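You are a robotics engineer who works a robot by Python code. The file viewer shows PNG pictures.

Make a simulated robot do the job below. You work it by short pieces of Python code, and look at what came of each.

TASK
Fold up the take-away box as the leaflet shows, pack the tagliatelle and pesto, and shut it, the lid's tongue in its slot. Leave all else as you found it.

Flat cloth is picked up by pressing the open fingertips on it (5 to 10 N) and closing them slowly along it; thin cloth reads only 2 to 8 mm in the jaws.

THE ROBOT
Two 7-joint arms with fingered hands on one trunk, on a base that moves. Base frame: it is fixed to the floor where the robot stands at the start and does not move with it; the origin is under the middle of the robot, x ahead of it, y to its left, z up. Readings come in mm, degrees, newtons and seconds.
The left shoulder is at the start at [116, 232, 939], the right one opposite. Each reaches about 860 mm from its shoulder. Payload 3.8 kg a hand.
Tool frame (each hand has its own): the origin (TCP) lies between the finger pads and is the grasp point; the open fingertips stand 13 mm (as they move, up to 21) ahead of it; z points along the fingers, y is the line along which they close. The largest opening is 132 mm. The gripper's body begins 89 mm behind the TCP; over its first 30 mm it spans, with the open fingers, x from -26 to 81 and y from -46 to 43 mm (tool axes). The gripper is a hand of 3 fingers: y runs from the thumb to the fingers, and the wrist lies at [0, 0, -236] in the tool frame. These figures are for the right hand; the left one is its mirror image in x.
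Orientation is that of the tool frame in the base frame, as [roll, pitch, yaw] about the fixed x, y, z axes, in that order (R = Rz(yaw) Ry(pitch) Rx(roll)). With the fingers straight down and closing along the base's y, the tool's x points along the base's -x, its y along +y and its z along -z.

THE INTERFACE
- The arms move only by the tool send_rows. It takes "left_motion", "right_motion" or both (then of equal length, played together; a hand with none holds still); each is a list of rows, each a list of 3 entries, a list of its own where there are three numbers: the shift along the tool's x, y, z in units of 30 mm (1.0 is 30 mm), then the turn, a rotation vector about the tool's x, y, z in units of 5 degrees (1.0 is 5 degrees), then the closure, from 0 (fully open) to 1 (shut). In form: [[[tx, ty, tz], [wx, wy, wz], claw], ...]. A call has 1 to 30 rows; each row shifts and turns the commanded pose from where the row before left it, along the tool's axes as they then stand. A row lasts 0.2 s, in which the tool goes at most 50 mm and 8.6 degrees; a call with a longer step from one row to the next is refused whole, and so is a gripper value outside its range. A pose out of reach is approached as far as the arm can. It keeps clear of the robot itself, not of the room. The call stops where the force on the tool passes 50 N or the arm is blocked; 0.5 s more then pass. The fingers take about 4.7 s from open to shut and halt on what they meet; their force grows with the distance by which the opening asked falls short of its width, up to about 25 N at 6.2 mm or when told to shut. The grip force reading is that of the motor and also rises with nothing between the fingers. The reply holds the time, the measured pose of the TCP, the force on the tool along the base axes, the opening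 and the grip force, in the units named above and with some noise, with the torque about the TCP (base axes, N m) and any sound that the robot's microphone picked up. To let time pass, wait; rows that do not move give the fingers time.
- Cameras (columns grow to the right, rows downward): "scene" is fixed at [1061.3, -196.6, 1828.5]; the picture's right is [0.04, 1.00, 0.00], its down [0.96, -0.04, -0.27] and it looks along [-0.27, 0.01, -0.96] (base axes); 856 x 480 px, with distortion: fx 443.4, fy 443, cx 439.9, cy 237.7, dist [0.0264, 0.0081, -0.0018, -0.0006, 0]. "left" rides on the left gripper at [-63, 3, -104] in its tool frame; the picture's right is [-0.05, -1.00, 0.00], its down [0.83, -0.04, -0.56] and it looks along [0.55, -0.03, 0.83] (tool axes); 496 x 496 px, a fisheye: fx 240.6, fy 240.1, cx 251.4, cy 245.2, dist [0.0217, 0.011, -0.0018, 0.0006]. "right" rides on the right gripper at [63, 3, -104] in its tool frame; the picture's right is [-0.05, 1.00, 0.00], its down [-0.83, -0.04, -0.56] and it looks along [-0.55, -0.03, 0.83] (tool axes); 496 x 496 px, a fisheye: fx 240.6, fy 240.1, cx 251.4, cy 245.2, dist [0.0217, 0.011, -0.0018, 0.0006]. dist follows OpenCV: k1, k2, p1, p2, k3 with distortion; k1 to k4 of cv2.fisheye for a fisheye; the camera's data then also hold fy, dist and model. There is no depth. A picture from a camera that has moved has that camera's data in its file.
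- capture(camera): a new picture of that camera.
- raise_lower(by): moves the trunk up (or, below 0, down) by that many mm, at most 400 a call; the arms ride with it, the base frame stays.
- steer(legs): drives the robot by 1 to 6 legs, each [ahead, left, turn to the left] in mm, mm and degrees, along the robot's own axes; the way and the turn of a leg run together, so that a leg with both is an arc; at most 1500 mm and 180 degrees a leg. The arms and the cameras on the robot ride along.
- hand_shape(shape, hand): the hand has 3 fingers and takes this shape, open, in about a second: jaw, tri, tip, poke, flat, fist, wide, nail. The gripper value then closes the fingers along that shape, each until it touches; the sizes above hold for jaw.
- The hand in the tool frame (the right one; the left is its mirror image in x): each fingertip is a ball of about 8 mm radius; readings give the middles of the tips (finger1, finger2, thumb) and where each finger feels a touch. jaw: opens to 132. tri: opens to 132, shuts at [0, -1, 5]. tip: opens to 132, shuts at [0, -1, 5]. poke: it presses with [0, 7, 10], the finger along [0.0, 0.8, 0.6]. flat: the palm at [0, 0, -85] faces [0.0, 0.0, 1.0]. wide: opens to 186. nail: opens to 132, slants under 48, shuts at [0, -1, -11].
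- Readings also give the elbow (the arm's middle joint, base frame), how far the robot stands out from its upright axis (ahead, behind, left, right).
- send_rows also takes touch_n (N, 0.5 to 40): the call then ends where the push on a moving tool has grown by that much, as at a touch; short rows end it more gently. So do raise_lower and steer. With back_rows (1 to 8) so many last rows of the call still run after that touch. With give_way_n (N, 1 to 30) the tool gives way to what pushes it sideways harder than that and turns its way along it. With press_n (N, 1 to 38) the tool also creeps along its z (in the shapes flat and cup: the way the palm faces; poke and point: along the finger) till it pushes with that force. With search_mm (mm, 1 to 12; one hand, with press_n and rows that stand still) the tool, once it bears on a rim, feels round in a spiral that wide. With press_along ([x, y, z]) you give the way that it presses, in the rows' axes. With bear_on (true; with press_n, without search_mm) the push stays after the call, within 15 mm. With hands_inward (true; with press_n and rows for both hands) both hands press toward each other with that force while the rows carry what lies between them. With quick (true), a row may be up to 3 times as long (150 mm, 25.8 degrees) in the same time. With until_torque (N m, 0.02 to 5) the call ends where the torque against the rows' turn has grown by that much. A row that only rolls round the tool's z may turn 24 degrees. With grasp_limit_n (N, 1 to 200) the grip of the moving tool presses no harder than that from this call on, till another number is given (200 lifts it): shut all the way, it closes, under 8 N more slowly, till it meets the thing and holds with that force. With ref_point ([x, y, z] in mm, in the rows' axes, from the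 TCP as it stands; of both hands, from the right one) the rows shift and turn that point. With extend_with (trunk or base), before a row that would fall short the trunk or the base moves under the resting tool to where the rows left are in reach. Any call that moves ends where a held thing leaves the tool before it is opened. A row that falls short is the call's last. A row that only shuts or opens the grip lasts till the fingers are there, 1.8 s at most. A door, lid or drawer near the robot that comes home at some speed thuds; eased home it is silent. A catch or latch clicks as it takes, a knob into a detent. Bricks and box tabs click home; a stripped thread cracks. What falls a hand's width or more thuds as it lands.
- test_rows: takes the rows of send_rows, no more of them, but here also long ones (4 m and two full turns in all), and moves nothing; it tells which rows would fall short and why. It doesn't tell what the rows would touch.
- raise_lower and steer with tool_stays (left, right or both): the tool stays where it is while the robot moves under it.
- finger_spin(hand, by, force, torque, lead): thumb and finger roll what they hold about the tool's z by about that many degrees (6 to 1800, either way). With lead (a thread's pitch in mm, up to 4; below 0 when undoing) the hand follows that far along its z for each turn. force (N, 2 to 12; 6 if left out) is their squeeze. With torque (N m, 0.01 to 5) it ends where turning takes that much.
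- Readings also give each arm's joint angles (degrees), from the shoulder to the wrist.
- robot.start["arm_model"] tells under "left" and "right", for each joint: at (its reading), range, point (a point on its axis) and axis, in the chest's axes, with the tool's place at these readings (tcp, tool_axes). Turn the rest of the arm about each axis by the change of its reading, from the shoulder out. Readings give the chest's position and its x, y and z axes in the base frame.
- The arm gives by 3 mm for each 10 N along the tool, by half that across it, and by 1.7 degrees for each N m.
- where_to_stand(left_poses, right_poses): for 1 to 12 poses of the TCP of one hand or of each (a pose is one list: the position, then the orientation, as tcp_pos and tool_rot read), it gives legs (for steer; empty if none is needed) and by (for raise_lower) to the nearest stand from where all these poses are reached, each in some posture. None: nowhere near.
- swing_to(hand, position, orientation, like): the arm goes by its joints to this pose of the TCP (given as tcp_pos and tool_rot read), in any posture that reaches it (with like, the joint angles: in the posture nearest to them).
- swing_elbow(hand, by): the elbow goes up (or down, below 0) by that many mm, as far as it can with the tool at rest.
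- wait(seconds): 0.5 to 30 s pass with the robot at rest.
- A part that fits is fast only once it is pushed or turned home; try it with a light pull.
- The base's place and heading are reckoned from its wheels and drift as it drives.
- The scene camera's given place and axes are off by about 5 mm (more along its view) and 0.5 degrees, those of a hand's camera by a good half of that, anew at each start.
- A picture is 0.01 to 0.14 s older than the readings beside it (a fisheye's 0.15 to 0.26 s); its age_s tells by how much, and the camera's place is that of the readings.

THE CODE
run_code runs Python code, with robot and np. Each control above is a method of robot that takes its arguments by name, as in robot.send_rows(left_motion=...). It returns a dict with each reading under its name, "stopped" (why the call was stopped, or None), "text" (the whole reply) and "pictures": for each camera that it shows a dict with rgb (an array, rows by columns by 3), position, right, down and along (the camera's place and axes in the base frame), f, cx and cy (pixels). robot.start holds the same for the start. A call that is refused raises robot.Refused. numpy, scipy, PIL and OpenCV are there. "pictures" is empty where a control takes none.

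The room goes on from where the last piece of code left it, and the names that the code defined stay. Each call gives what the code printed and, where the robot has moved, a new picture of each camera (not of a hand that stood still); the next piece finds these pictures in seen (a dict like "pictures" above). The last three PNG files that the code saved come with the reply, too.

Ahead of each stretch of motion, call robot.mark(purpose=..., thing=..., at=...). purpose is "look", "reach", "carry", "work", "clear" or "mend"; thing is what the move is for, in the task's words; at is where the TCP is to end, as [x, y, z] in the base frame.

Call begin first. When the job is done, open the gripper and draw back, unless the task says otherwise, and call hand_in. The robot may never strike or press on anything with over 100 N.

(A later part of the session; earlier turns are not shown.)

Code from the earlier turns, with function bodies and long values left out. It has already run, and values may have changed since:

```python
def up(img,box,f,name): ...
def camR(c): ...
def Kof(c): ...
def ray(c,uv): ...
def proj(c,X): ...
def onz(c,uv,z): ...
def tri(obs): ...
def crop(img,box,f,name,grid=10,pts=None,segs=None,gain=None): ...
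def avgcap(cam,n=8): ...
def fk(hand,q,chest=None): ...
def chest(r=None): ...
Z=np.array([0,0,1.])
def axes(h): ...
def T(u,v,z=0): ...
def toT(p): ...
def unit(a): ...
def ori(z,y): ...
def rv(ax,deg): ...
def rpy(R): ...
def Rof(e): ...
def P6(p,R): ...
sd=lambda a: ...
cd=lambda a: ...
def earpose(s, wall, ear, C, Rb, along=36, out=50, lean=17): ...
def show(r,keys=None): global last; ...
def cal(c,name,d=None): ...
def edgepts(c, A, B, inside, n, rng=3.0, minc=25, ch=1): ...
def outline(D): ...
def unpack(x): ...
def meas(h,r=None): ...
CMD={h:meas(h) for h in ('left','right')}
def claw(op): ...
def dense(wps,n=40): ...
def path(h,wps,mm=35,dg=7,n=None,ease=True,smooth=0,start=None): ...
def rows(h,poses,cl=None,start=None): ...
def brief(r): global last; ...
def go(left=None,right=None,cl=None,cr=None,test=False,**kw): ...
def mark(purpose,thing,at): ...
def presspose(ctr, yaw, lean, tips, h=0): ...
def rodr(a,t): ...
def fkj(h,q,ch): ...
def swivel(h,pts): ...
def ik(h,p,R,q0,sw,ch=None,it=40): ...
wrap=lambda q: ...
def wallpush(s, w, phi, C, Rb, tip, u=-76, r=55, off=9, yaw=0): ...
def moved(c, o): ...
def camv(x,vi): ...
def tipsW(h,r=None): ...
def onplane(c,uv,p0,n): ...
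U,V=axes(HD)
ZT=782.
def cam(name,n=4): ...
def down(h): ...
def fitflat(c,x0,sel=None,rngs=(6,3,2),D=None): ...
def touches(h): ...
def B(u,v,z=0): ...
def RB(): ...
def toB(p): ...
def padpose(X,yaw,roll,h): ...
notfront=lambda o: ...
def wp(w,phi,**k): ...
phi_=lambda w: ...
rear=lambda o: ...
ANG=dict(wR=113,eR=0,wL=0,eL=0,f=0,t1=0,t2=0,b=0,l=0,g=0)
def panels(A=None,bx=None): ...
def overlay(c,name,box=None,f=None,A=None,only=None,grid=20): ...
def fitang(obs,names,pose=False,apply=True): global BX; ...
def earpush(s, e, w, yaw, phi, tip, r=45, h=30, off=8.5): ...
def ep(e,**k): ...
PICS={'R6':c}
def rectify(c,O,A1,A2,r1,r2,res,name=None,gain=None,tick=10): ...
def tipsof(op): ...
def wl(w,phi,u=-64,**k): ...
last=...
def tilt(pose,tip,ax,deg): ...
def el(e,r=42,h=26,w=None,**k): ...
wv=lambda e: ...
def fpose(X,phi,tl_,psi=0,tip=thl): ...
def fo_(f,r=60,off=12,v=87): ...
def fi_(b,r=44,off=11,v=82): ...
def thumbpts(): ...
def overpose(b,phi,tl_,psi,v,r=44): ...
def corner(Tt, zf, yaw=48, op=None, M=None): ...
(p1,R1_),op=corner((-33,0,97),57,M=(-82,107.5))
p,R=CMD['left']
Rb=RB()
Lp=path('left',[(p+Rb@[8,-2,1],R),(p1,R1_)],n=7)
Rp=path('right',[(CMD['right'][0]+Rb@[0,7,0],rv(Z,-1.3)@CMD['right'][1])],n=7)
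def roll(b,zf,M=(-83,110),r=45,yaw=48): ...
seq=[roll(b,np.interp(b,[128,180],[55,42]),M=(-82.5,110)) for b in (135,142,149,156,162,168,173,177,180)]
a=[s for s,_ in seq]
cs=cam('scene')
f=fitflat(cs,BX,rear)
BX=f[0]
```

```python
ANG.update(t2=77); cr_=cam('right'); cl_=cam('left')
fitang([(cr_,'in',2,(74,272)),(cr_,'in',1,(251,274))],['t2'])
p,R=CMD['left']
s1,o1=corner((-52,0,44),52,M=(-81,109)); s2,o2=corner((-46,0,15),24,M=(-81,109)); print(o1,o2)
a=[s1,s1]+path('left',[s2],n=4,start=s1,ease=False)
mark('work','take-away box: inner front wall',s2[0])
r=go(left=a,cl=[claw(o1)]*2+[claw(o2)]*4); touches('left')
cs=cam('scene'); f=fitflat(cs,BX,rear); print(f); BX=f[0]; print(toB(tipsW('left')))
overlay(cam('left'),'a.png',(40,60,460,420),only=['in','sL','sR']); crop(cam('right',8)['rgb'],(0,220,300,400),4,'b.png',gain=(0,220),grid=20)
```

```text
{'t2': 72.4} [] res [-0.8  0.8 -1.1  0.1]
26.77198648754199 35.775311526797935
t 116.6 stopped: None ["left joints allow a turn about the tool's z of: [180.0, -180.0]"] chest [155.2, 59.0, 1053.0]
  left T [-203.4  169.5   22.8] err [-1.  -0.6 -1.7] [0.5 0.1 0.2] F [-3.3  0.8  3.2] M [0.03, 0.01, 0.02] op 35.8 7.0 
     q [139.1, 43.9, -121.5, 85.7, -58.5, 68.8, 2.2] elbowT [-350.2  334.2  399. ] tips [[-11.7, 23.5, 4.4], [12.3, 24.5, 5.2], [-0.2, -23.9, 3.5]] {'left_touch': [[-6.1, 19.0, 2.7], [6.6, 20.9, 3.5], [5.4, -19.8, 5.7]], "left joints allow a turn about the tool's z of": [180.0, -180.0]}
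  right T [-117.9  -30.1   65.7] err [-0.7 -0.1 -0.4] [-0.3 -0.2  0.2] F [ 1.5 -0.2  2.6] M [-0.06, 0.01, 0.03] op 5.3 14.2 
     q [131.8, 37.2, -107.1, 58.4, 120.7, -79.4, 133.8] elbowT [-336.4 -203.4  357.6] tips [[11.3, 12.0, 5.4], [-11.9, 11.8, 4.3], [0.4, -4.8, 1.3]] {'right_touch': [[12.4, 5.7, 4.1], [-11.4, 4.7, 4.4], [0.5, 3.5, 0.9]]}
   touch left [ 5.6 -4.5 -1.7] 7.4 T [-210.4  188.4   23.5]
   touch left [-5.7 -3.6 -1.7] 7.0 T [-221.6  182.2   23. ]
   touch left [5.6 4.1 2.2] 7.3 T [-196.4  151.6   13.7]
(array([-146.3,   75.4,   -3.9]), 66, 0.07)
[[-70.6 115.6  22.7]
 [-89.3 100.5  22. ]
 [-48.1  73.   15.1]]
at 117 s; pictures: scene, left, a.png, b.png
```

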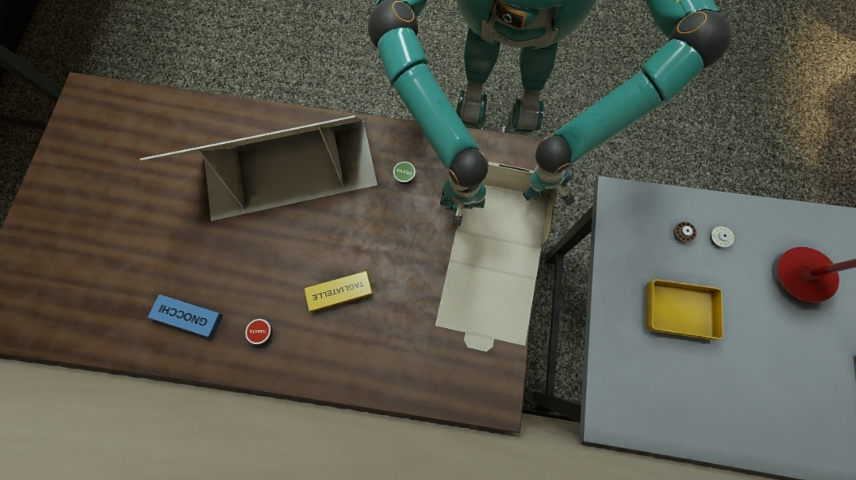

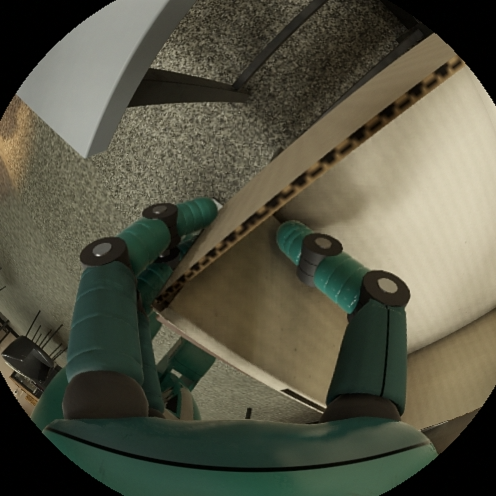

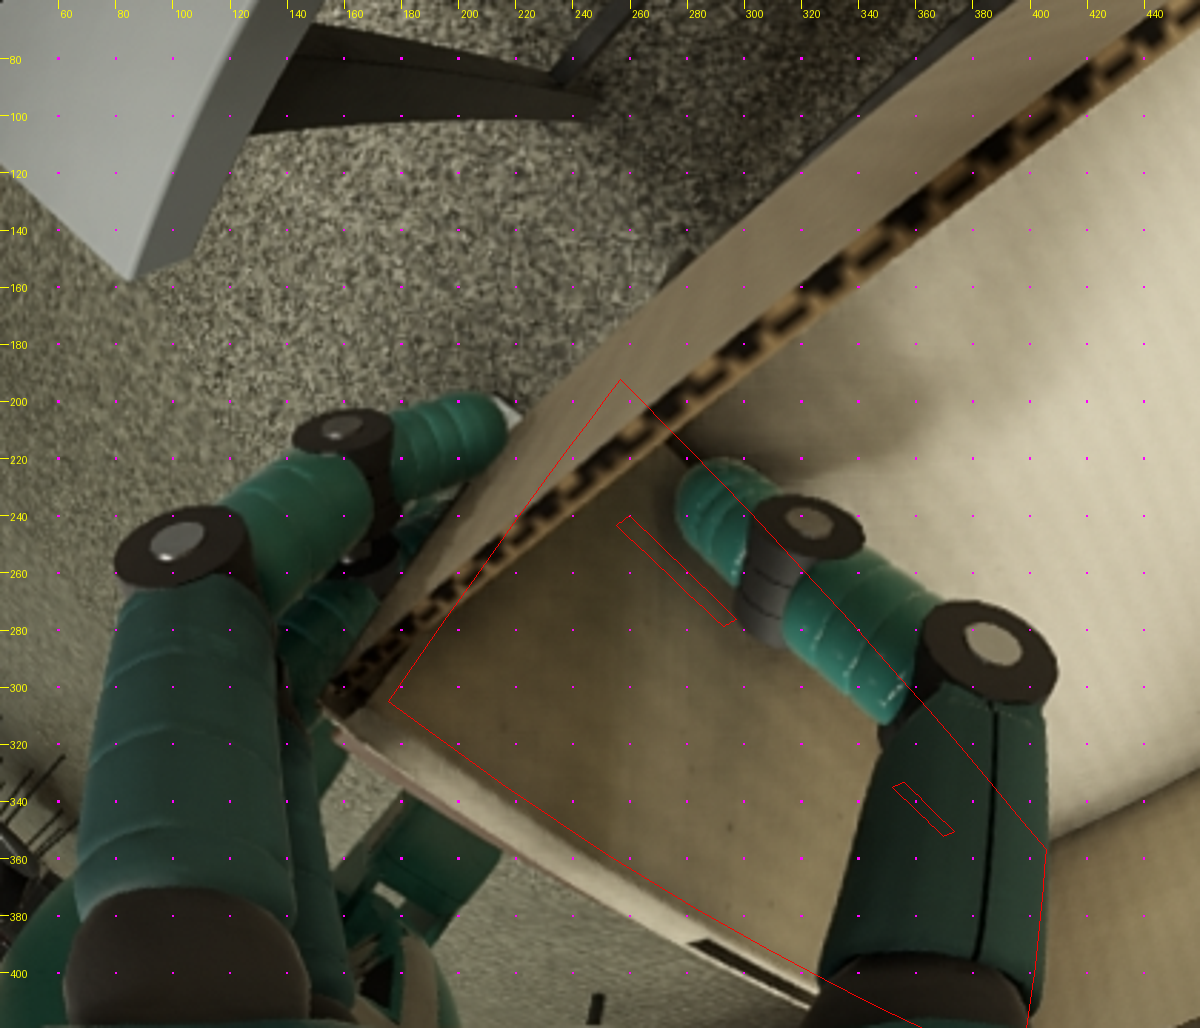

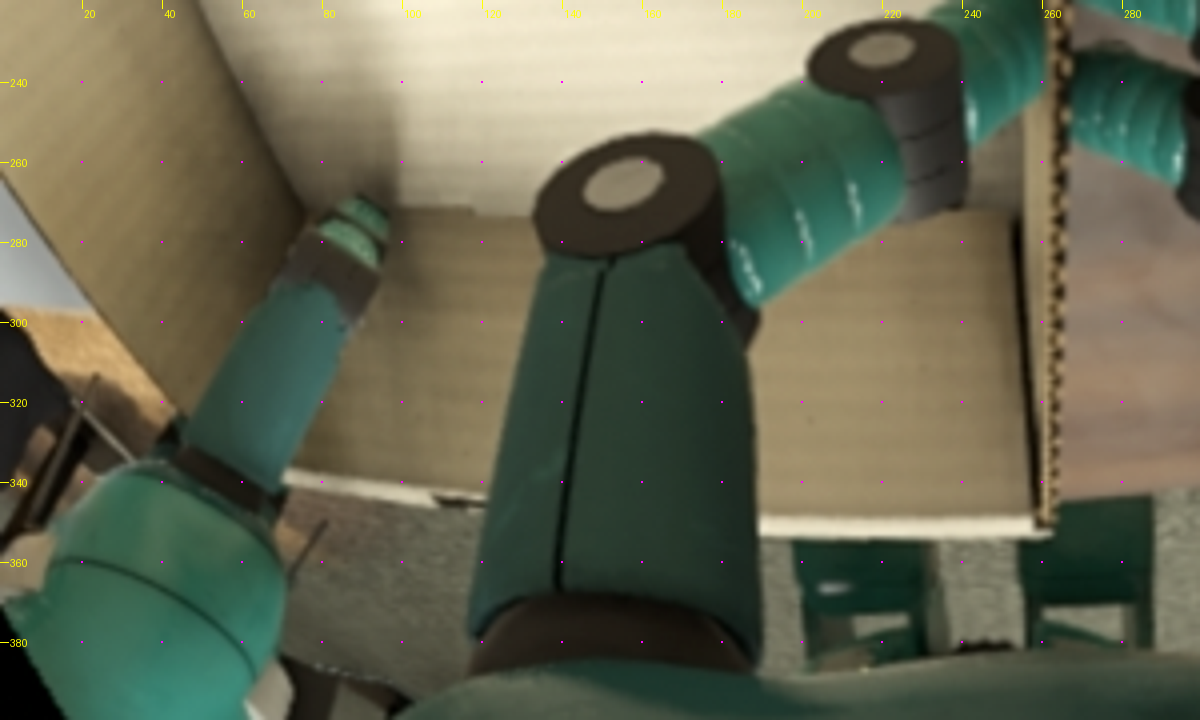

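```python
CMD['left']=meas('left')
seq=[corner((u,0,z),24.5,M=(-79.8,107.8)) for u,z in ((-51,16),(-54.5,16.5),(-58,17),(-61.5,17.5),(-64.5,18))]
print([round(o,1) for _,o in seq])
a=[s for s,_ in seq]
mark('work','take-away box: inner front wall',a[-1][0])
r=go(left=a+[a[-1]]*2,cl=[claw(max(o-7,0)) for _,o in seq]+[1,1],grasp_limit_n=200); touches('left'); touches('right')
cs=cam('scene'); f=fitflat(cs,BX,rear); print(f); BX=f[0]; print(toB(tipsW('left')))
overlay(cam('left'),'a.png',(40,60,460,420),only=['sL','sR']); crop(cam('right',8)['rgb'],(0,220,300,400),4,'b.png',gain=(0,220),grid=20)
```

```text
[np.float64(26.6), np.float64(21.3), np.float64(16.1), np.float64(10.9), np.float64(6.5)]
t 118.9 stopped: None ["left joints allow a turn about the tool's z of: [180.0, -180.0]"] chest [155.6, 59.0, 1052.9]
  left T [-211.4  179.1   26.6] err [-0.4  0.3  0.4] [-0.4 -0.2 -0.1] F [-1.4  3.4  0.7] M [-0.03, -0.05, 0.1] op 17.1 24.8 
     q [139.0, 42.2, -122.0, 83.4, -57.0, 74.1, 1.4] elbowT [-350.5  325.5  394.5] tips [[-11.7, 10.7, 2.6], [11.7, 13.4, 4.4], [0.2, -11.5, 0.7]] {'left_mean force': [0.9, -0.73, 0.1], 'left_touch': [[-7.4, 5.5, 1.6], [7.8, 10.2, 2.9], [5.0, -8.0, 3.2]], "left joints allow a turn about the tool's z of": [180.0, -180.0]}
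  right T [-118.   -30.    65.5] err [-0.8 -0.  -0.6] [-0.3 -0.2  0.3] F [-0.1 -0.9  1.7] M [-0.03, 0.03, -0.01] op 5.5 13.8 
     q [131.8, 37.2, -107.1, 58.4, 120.7, -79.4, 133.8] elbowT [-338.3 -203.3  355. ] tips [[11.3, 12.0, 5.4], [-11.9, 11.8, 4.3], [0.4, -4.8, 1.3]] {'right_mean force': [-1.62, 0.38, 2.85], 'right_touch': [[12.6, 5.8, 3.9], [-11.6, 5.0, 4.0], [0.4, 3.1, 0.6]]}
   touch left [ 4.3 -5.2 -1. ] 6.8 T [-209.1  188.1   26.5]
   touch left [-3.9 -3.2 -1.5] 5.3 T [-224.1  182.6   26.5]
   touch left [4.8 3.5 2.5] 6.4 T [-211.2  170.6   21.4]
   touch right [ 1.3 -6.2 -1.5] 6.5 T [-105.9  -36.3   61. ]
   touch right [ 0.3 -6.8 -0.3] 6.8 T [-130.   -34.7   62.2]
   touch right [ 0.   7.9 -0.7] 7.9 T [-117.8  -33.2   64.9]
(array([-147. ,   77.4,   -3.6]), 66, 0.15)
[[-69.2 113.4  26.9]
 [-88.7 100.2  25.9]
 [-63.5  89.1  22.9]]
at 119 s; pictures: scene, left, a.png, b.png
```

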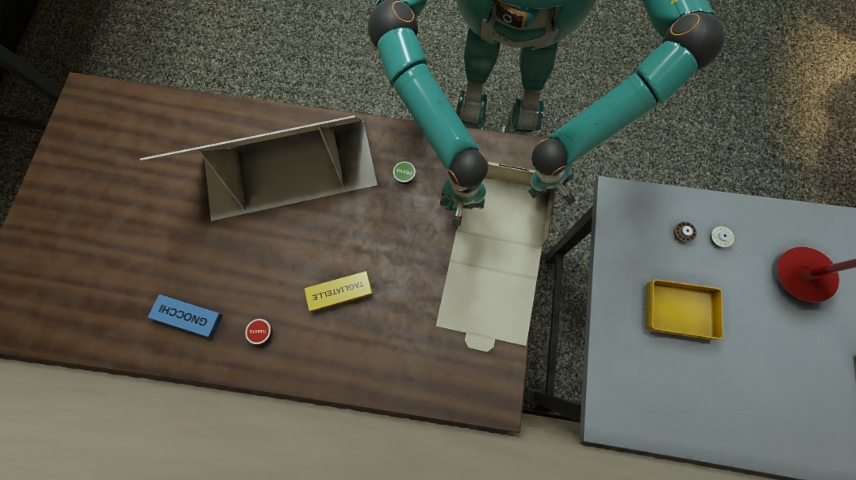

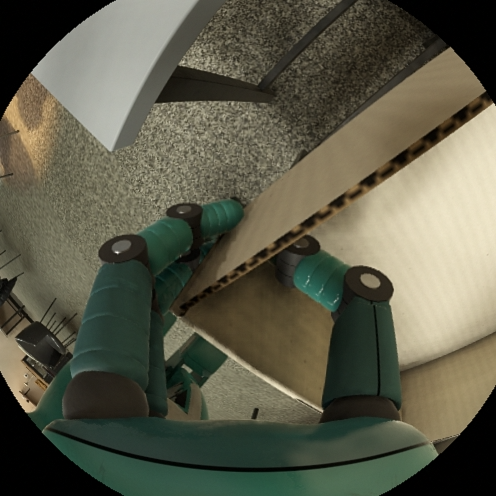

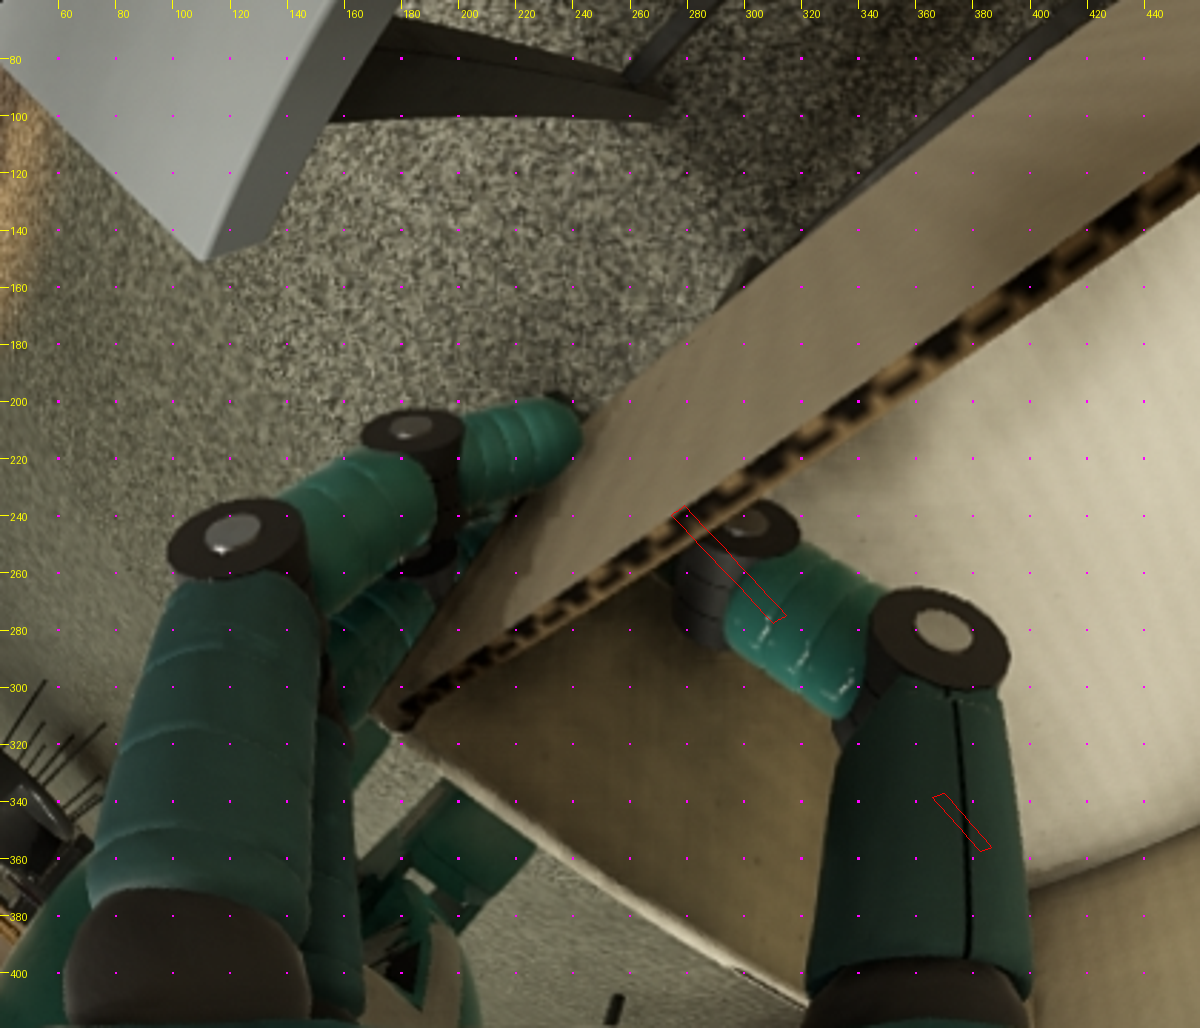

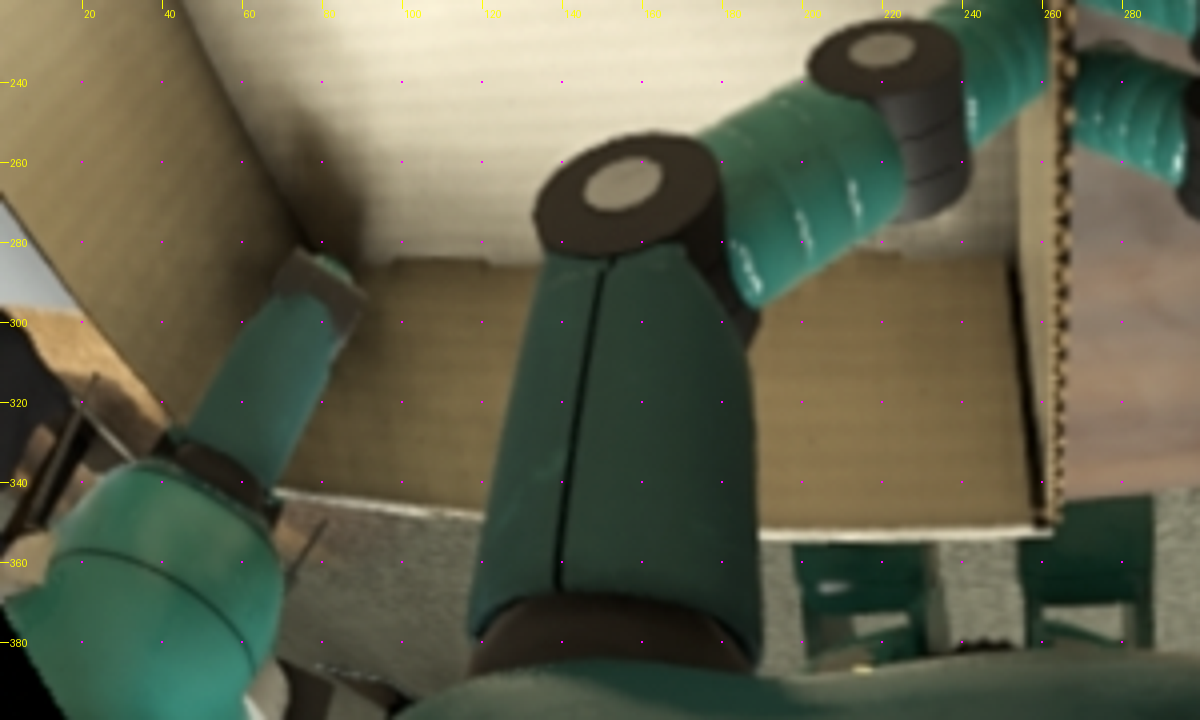

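```python
cr_=cam('right',20); cl_=cam('left',12)
crop(cr_['rgb'],(70,265,270,305),7,'a.png',gain=(30,170),grid=10)
crop(cl_['rgb'],(250,230,420,400),7,'b.png',gain=(10,140),grid=10)
print([l for l in last['text'].split('\n')])
```

```text
['time: 118.9', 'left_tcp_pos: [656.3, 90.7, 808.6]', 'left_tool_rot: [164.6, -0.1, -153.1]', 'left_force: [-0.7, 3.6, 0.7]', 'left_mean force: [0.9, -0.73, 0.1]', 'left_moment: [-0.03, -0.05, 0.1]', 'left_opening: 17.1', 'left_gripper_force: 24.8', 'left_shape: jaw', 'left_fingertips: [[-11.7, 10.7, 2.6], [11.7, 13.4, 4.4], [0.2, -11.5, 0.7]]', 'left_touch: [[-7.4, 5.5, 1.6], [7.8, 10.2, 2.9], [5.0, -8.0, 3.2]]', 'left_joint angles: [139.0, 42.2, -122.0, 83.4, -57.0, 74.1, 1.4]', 'left_elbow: [548.1, 261.2, 1176.5]', 'right_tcp_pos: [707.6, -132.5, 847.5]', 'right_tool_rot: [179.2, 3.3, -13.2]', 'right_force: [-0.3, -0.9, 1.7]', 'right_mean force: [-1.62, 0.38, 2.85]', 'right_moment: [-0.03, 0.03, -0.01]', 'right_opening: 5.5', 'right_gripper_force: 13.8', 'right_shape: jaw', 'right_fingertips: [[11.3, 12.0, 5.4], [-11.9, 11.8, 4.3], [0.4, -4.8, 1.3]]', 'right_touch: [[12.6, 5.8, 3.9], [-11.6, 5.0, 4.0], [0.4, 3.1, 0.6]]', 'right_joint angles: [131.8, 37.2, -107.1, 58.4, 120.7, -79.4, 133.8]', 'right_elbow: [458.0, -260.0, 1137.0]', "left joints allow a turn about the tool's z of: [180.0, -180.0]", 'trunk travel left (down, up): [-354.0, 128.0]', 'robot x, y, heading: [110.2, 72.3, -11.5]', 'stands out: [720.0, 280.0, 352.0, 333.0]', 'chest position: [155.6, 59.0, 1052.9]', 'chest axes: [[0.8591, -0.1754, -0.4808], [0.2001, 0.9798, -0.0001], [0.4711, -0.0961, 0.8768]]']
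at 119 s; pictures: a.png, b.png
```

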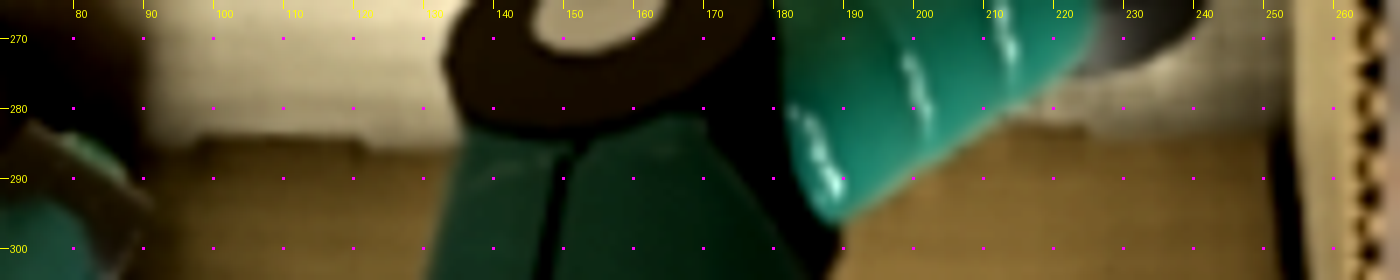

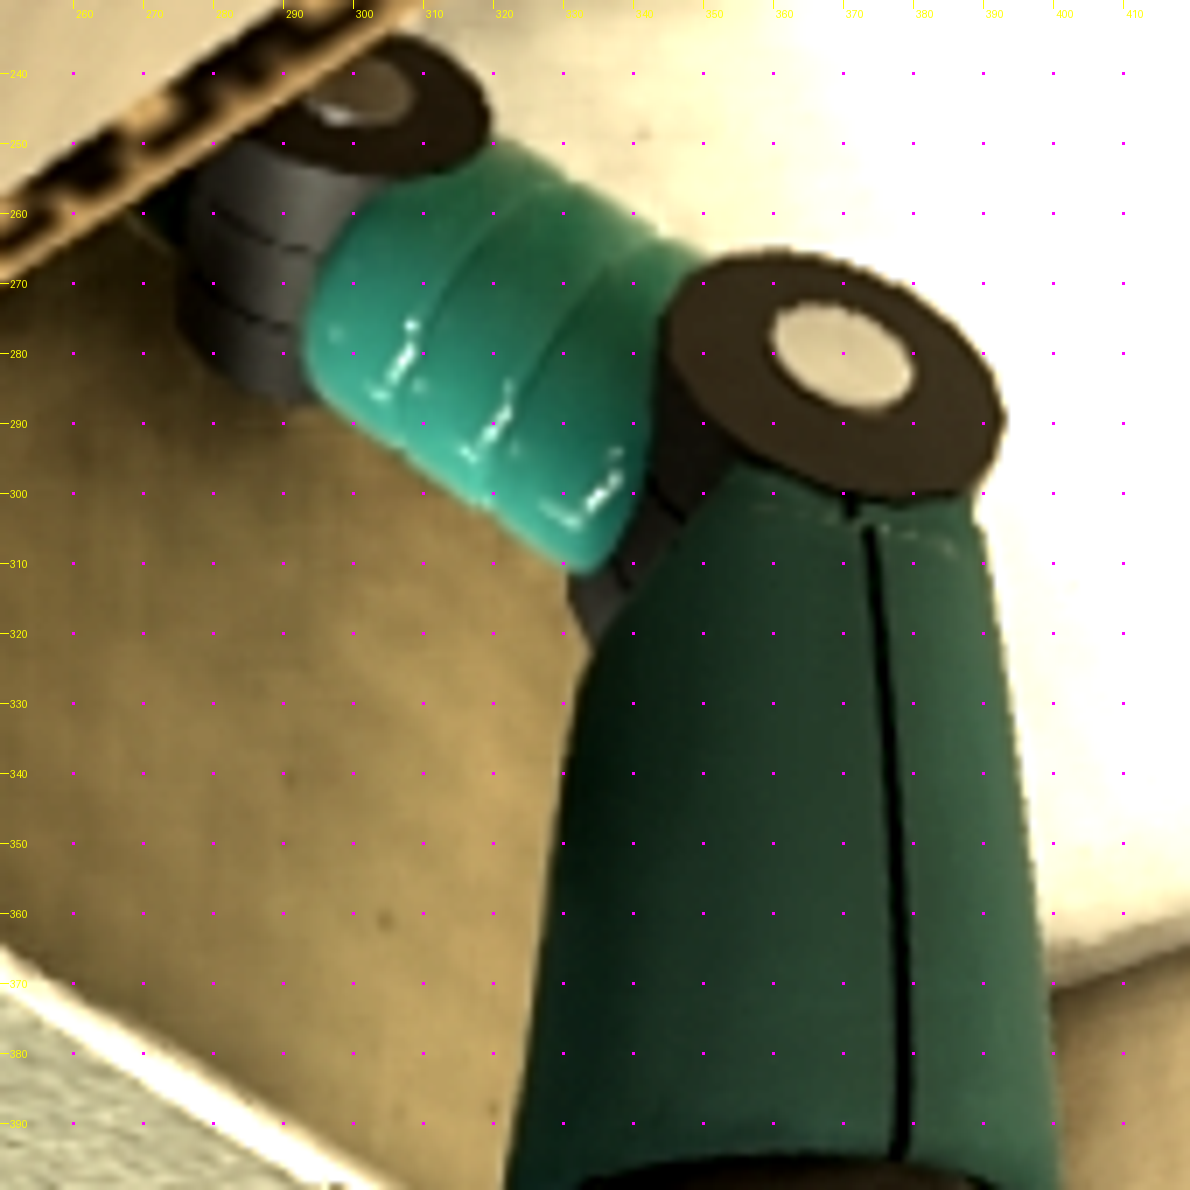

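```python
print('now tabs',toB(onz(cr_,[(98,284),(120,284.3),(214,282.3),(224,282.3)],ZT+1)))
print('now edge',toB(onz(cr_,[(93,285.7),(133,286.2),(227,284.4),(250,284.2)],ZT+3.8)))
crop(PICS['R9']['rgb'],(70,265,270,305),7,'a.png',gain=(10,120),grid=10)
overlay(cr_,'b.png',(0,100,300,400),only=['base','sL','sR','b'])
old=BX.copy(); BX=np.array([-301.3,77.8,-1.3]); overlay(PICS['R9'],'c.png',(0,100,300,400),only=['base','sL','sR','b'])
print('slots then',toB(onz(PICS['R9'],[(103,285.3),(122,286),(210,285),(222,285)],ZT+1))); BX=old
```

```text
now tabs [[-67.9  78.7   1. ]
 [-67.6  46.7   1. ]
 [-64.6 -64.3   1. ]
 [-64.9 -74.7   1. ]]
now edge [[ -68.2   85.1    3.8]
 [ -67.3   28.2    3.8]
 [ -65.2  -77.9    3.8]
 [ -65.9 -101.3    3.8]]
slots then [[-69.7  70.    1. ]
 [-70.4  42.5   1. ]
 [-69.7 -63.3   1. ]
 [-70.2 -76.    1. ]]
at 119 s; pictures: a.png, b.png, c.png
```

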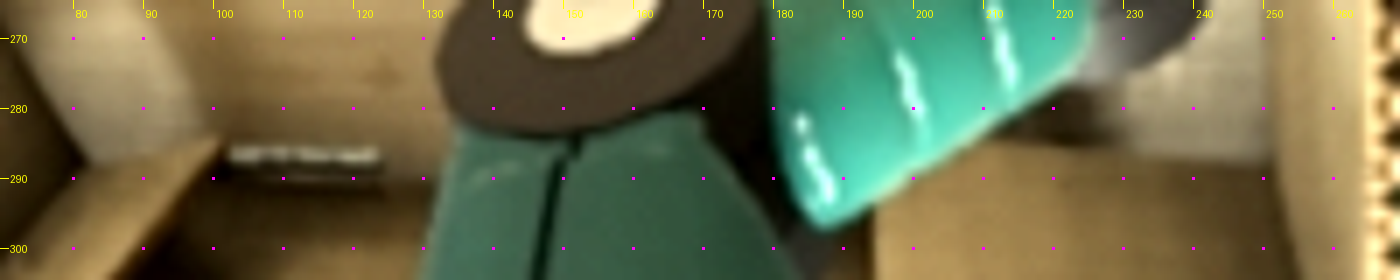

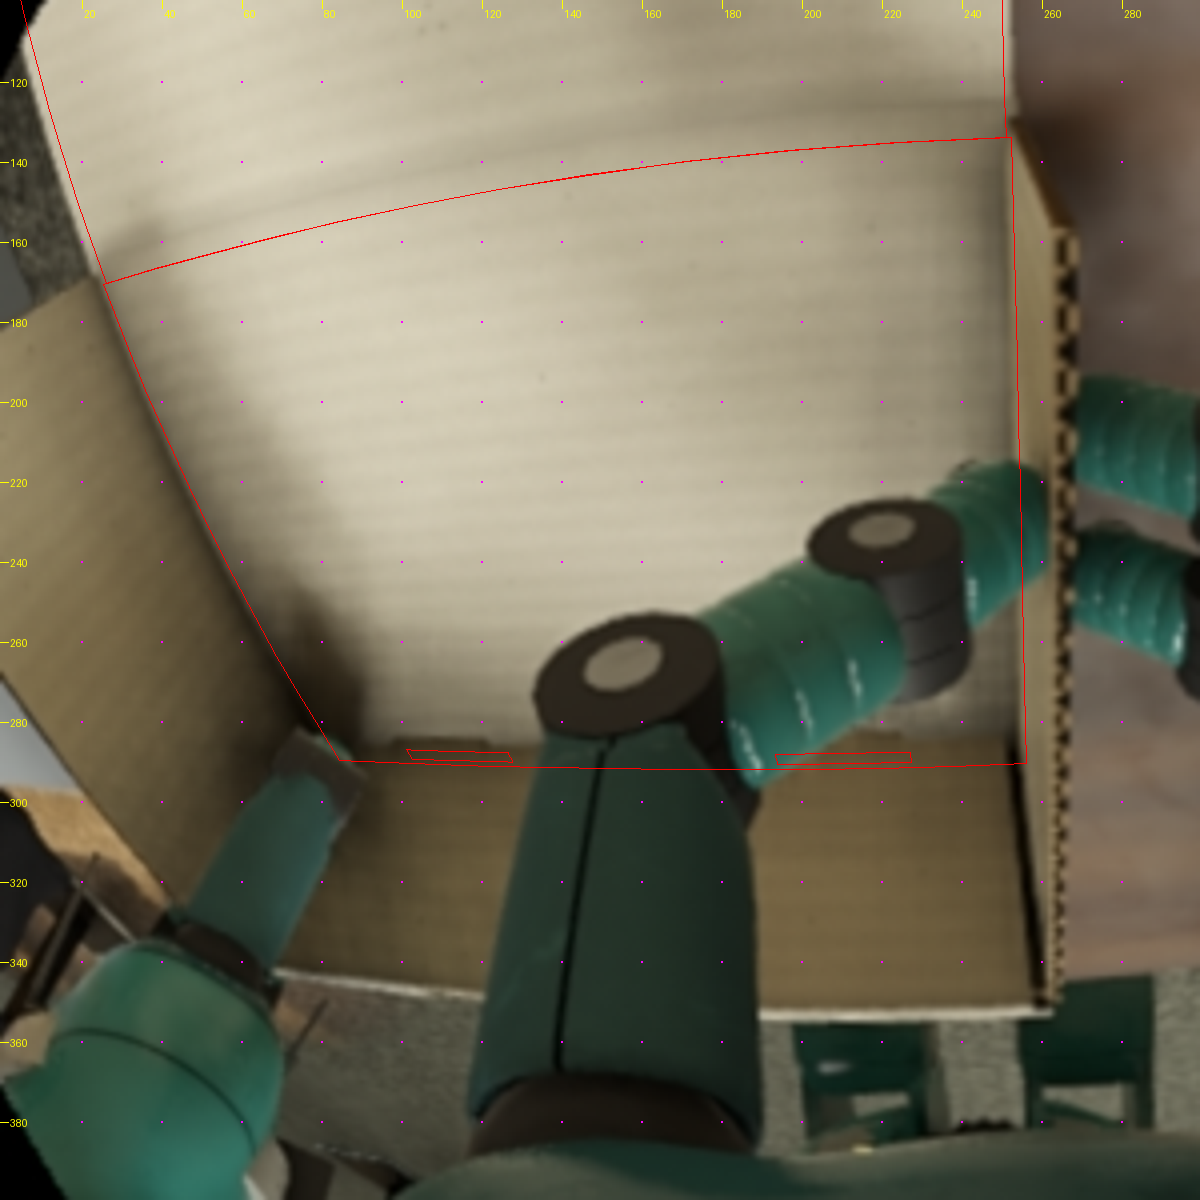

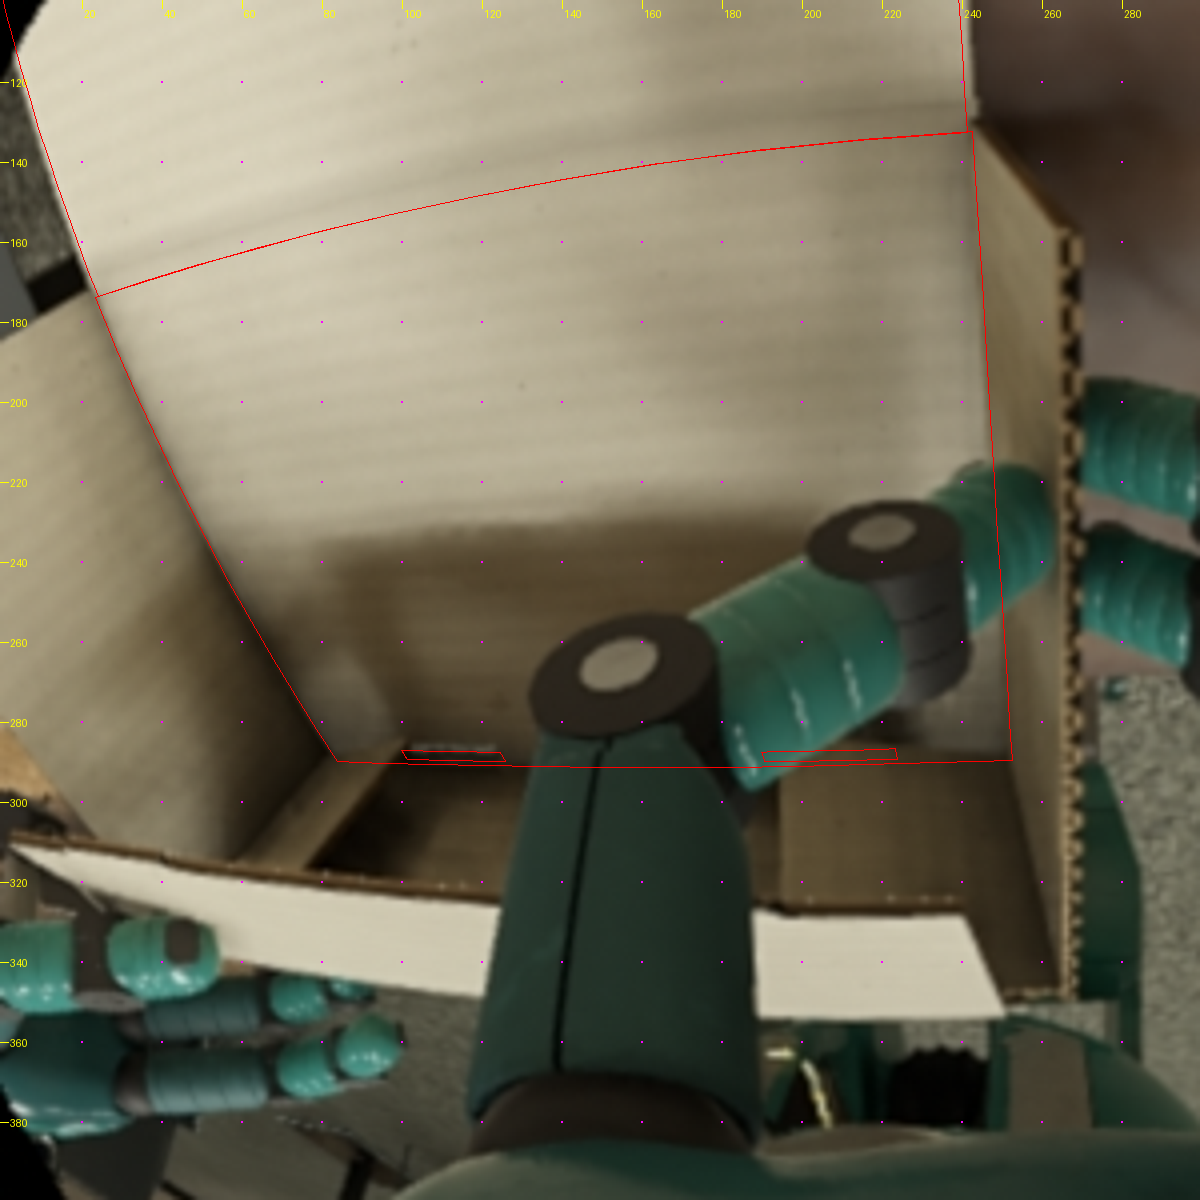

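```python
def cornerR(Tt,zf,yaw=48,M=(-81,109)):
    M=np.array([M[0],M[1],zf],float); Tt=np.array(Tt,float); Tt[1]=M[1]-(Tt[0]-M[0])*np.tan(np.radians(yaw))
    M[1]*=-1; Tt[1]*=-1; op=np.linalg.norm(M-Tt)-17.3
    y=unit(M-Tt); z=unit(-Z+y*y[2]); R=RB()@ori(z,y)
    return (B(*M)-R@np.array([0,op/2+8,5]),R),op
p,R=CMD['right']
for yaw,zf in ((48,22),(48,15),(55,20),(60,20)):
    s,op=cornerR((-55,0,14),zf,yaw)
    out=[]
    for sw in (60,90,115,140,160):
        q,e,pts=ik('right',*s,last['right_joint angles'],sw); out.append(np.r_[sw,q])
    print(np.array(out))
    a=path('right',[(p+Z*40,R),(s[0]+Z*85,s[1]),s])
    print(yaw,zf,robot.test_rows(right_motion=rows('right',a))['text'].split('\n')[0])
print(swivel('right',fkj('right',last['right_joint angles'],chest())[2]))
```

```text
[[  60.    95.3   29.5  -45.7   81.    69.7 -119.3  198.9]
 [  90.   111.6   39.1  -74.5   81.6   92.8  -99.1  202.3]
 [ 115.   127.9   39.8 -100.7   81.6  110.8  -82.1  198.7]
 [ 140.   142.6   33.5 -125.5   81.2  131.5  -67.3  189.5]
 [ 160.   151.3   24.6 -143.1   80.8  151.6  -58.9  177.5]]
48 22 right hand would fall short: row 12 (row 12: joint 3, 7 at its end (1 is at the shoulder); short by 7.0 mm and 1.0 degrees; another posture of the arm reaches the last pose; with extend_with the robot looks for a place from which the rows are in reach)
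[[  60.    90.8   34.9  -43.8   92.6   68.5 -112.2  201.8]
 [  90.   109.3   46.1  -73.4   93.3   88.9  -89.8  206.4]
 [ 115.   128.6   46.9 -101.5   93.4  105.3  -70.6  204. ]
 [ 140.   145.6   39.4 -127.4   92.9  125.8  -53.3  194.6]
 [ 160.   155.1   29.2 -144.9   92.4  149.   -43.   179.6]]
48 15 right hand would fall short: row 9 (row 9: joint 3, 7 at its end (1 is at the shoulder); short by 25.0 mm and 1.0 degrees; another posture of the arm reaches the last pose; with extend_with the robot looks for a place from which the rows are in reach)
[[  60.    93.9   31.   -45.3   85.8   68.5 -116.8  193.7]
 [  90.   111.1   41.2  -74.2   86.4   90.7  -95.6  197.8]
 [ 115.   128.5   41.9 -100.8   86.4  108.1  -77.7  194.8]
 [ 140.   144.    35.2 -125.8   86.   128.7  -61.8  185.6]
 [ 160.   153.1   25.9 -143.3   85.6  149.8  -52.5  172.7]]
55 20 every row is in reach
[[  60.    93.8   30.9  -45.4   86.7   68.  -116.2  189.3]
 [  90.   111.1   41.2  -74.2   87.3   90.   -94.9  193.6]
 [ 115.   128.7   41.9 -100.8   87.3  107.3  -76.8  190.8]
 [ 140.   144.4   35.2 -125.7   87.   127.8  -60.6  181.9]
 [ 160.   153.5   25.8 -143.1   86.4  149.1  -51.1  168.8]]
60 20 every row is in reach
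121.56825054699289
at 119 s; pictures: scene
```

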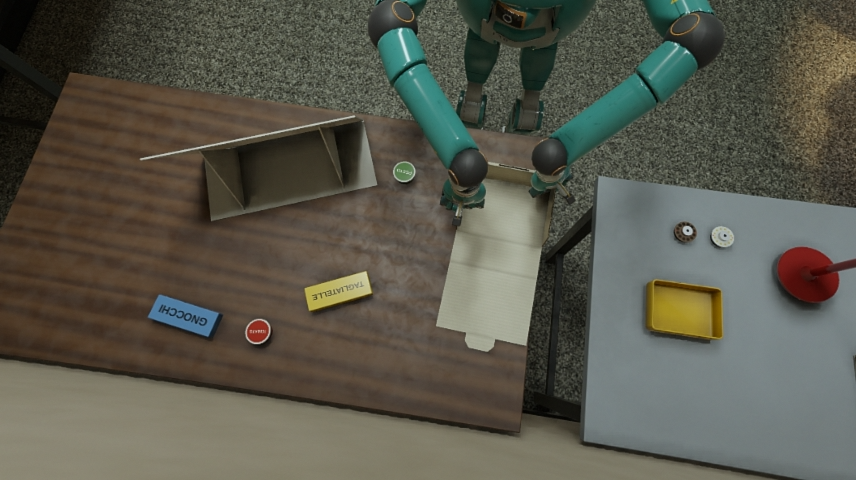

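```python
p,R=CMD['left']; piv=p+R@np.array([0,8,3.])
Rr=rv(R[:,0],13)
if (Rr@(R@np.array([0,-20,0.])))[2]<(R@np.array([0,-20,0.]))[2]: Rr=Rr.T
a=path('left',[(piv+Rr@(p-piv)-Z*3.5,Rr@R)],n=5)
mark('work','take-away box: inner front wall',a[-1][0])
r=go(left=a+[a[-1]]); touches('left'); print(toB(tipsW('left')))
cr_=cam('right',12); crop(cr_['rgb'],(0,220,300,400),4,'b.png',gain=(0,220),grid=20)
```

```text
t 120.7 stopped: None ["left joints allow a turn about the tool's z of: [180.0, -180.0]"] chest [155.6, 58.9, 1052.9]
  left T [-211.1  181.3   24.1] err [ 0.2  2.2 -0.5] [-0.   0.1 -0.2] F [-1.4  3.9  0. ] M [0.11, 0.06, 0.09] op 11.0 25.0 
     q [140.5, 51.6, -121.9, 95.6, -63.1, 60.6, 5.4] elbowT [-366.1  375.3  409.1] tips [[-12.0, 6.1, 1.6], [12.1, 9.6, 2.6], [0.2, -9.3, 1.6]] {'left_touch': [[-8.1, 1.3, 1.9], [7.4, 6.7, 2.6], [4.9, -4.8, 1.7]], "left joints allow a turn about the tool's z of": [180.0, -180.0]}
  right T [-115.8  -30.3   66.9] err [ 1.4 -0.3  0.8] [-0.3 -0.3  0.2] F [ 1.4 -3.5  3.1] M [-0.09, -0.02, 0.0] op 5.5 13.8 
     q [131.8, 37.2, -107.2, 58.3, 120.6, -79.5, 133.7] elbowT [-336.5 -203.8  357.6] tips [[11.3, 12.0, 5.4], [-11.9, 11.8, 4.3], [0.7, -2.8, 0.7]] {'right_touch': [[11.8, 5.1, 5.3], [-11.3, 5.8, 5.2], [-0.6, 3.2, 0.8]]}
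   touch left [ 3.9 -4.8  0.3] 6.2 T [-205.5  187.3   22.3]
   touch left [-4.7 -2.9  0. ] 5.5 T [-221.1  182.1   21.9]
   touch left [4.7 4.5 0.1] 6.5 T [-212.   174.5   22.2]
[[-65.5 112.2  22.8]
 [-85.9  98.9  22. ]
 [-64.4  92.6  22. ]]
at 121 s; pictures: scene, left, b.png
```

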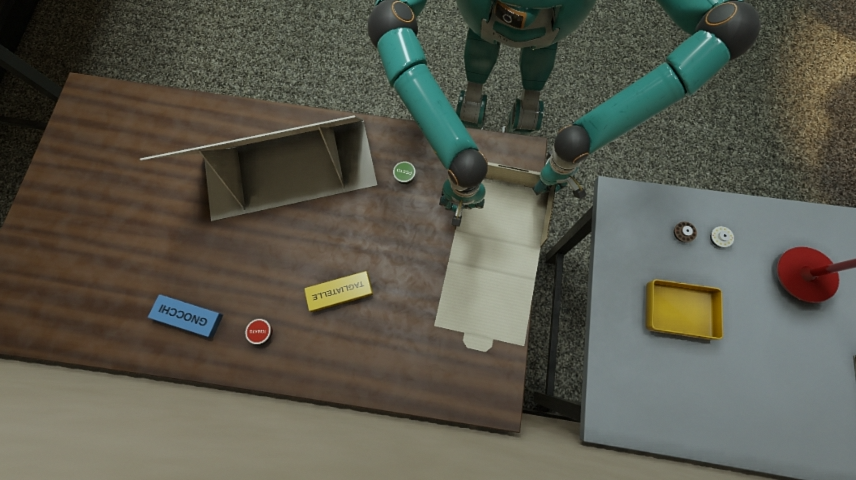

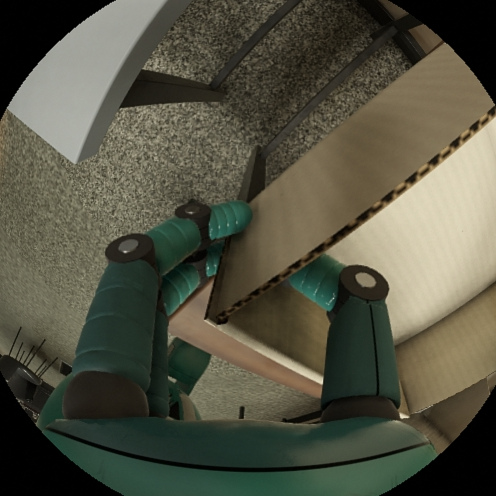

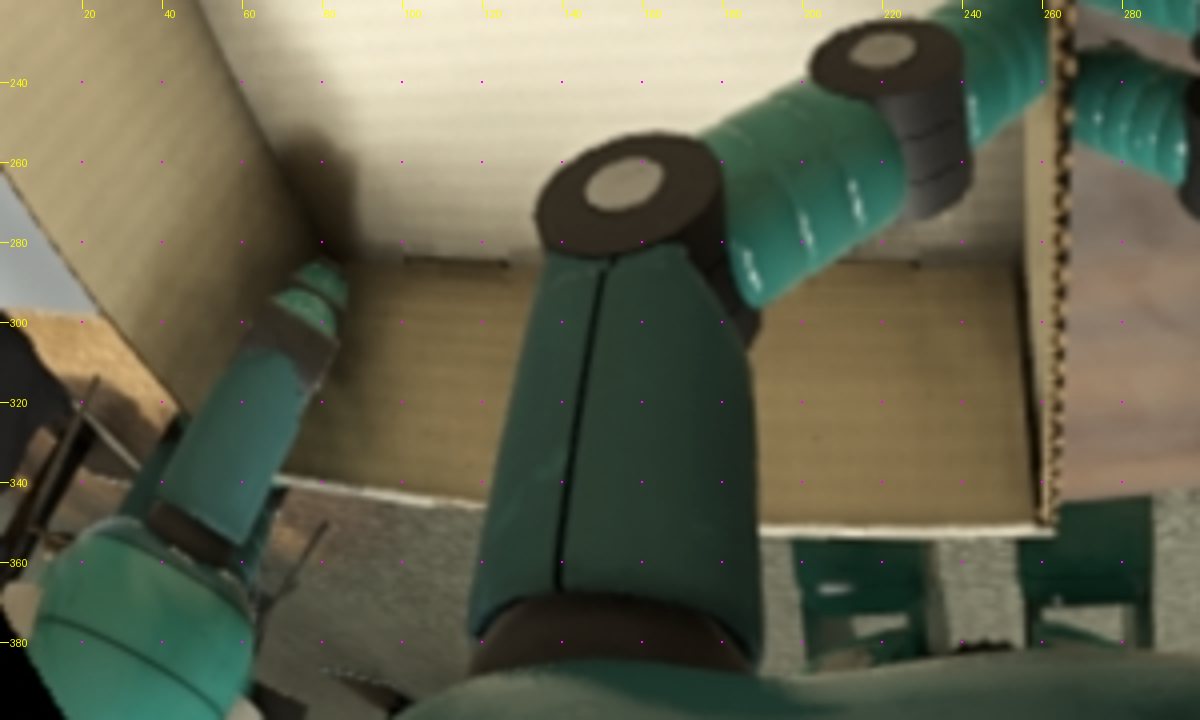

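```python
p,R=CMD['left']; piv=p+R@np.array([0,5,2.])
Rr=rv(R[:,0],14)
if (Rr@(R@np.array([0,-20,0.])))[2]>(R@np.array([0,-20,0.]))[2]: Rr=Rr.T
a=path('left',[(piv+Rr@(p-piv)-Z*2+V*1,Rr@R)],n=5)
mark('work','take-away box: tabs',a[-1][0])
r=go(left=a+[a[-1]]); touches('left'); print(toB(tipsW('left')))
cr_=cam('right',12); crop(cr_['rgb'],(0,220,300,400),4,'b.png',gain=(0,220),grid=20)
```

```text
t 122.1 stopped: None ["left joints allow a turn about the tool's z of: [180.0, -180.0]"] chest [155.5, 58.9, 1052.5]
  left T [-210.1  179.9   23.9] err [1.  0.  2.5] [-0.4 -0.3 -0.2] F [-0.8  3.8  3.7] M [-0.08, 0.01, 0.11] op 11.0 25.7 
     q [138.6, 41.0, -122.5, 81.8, -56.4, 75.0, 0.6] elbowT [-344.8  320.1  392.4] tips [[-12.0, 6.1, 1.6], [12.5, 9.9, 3.4], [0.1, -7.7, 0.7]] {'left_touch': [[-8.1, 1.5, 0.9], [7.5, 5.3, 2.5], [4.2, -4.2, 1.5]], "left joints allow a turn about the tool's z of": [180.0, -180.0]}
  right T [-116.   -30.6   66.9] err [ 1.2 -0.6  0.8] [-0.3 -0.3  0.2] F [ 1.5 -3.6  1.9] M [-0.03, 0.01, 0.0] op 5.5 14.1 
     q [131.9, 37.3, -107.2, 58.3, 120.6, -79.5, 133.8] elbowT [-336.5 -203.8  357.6] tips [[11.3, 12.0, 5.4], [-11.9, 11.8, 4.3], [0.7, -2.8, 0.7]] {'right_touch': [[11.5, 6.8, 5.2], [-11.4, 6.4, 4.4], [-0.2, 3.6, 0.2]]}
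   touch left [ 3.9 -4.6 -0.7] 6.1 T [-204.7  186.2   23.5]
   touch left [-5.  -4.6 -0.9] 6.9 T [-219.6  179.9   23. ]
   touch left [4.1 3.5 0.8] 5.4 T [-211.2  174.5   21.3]
[[-64.5 111.   24.1]
 [-85.6  97.9  23.4]
 [-64.6  92.9  21.1]]
at 122 s; pictures: scene, left, b.png
```

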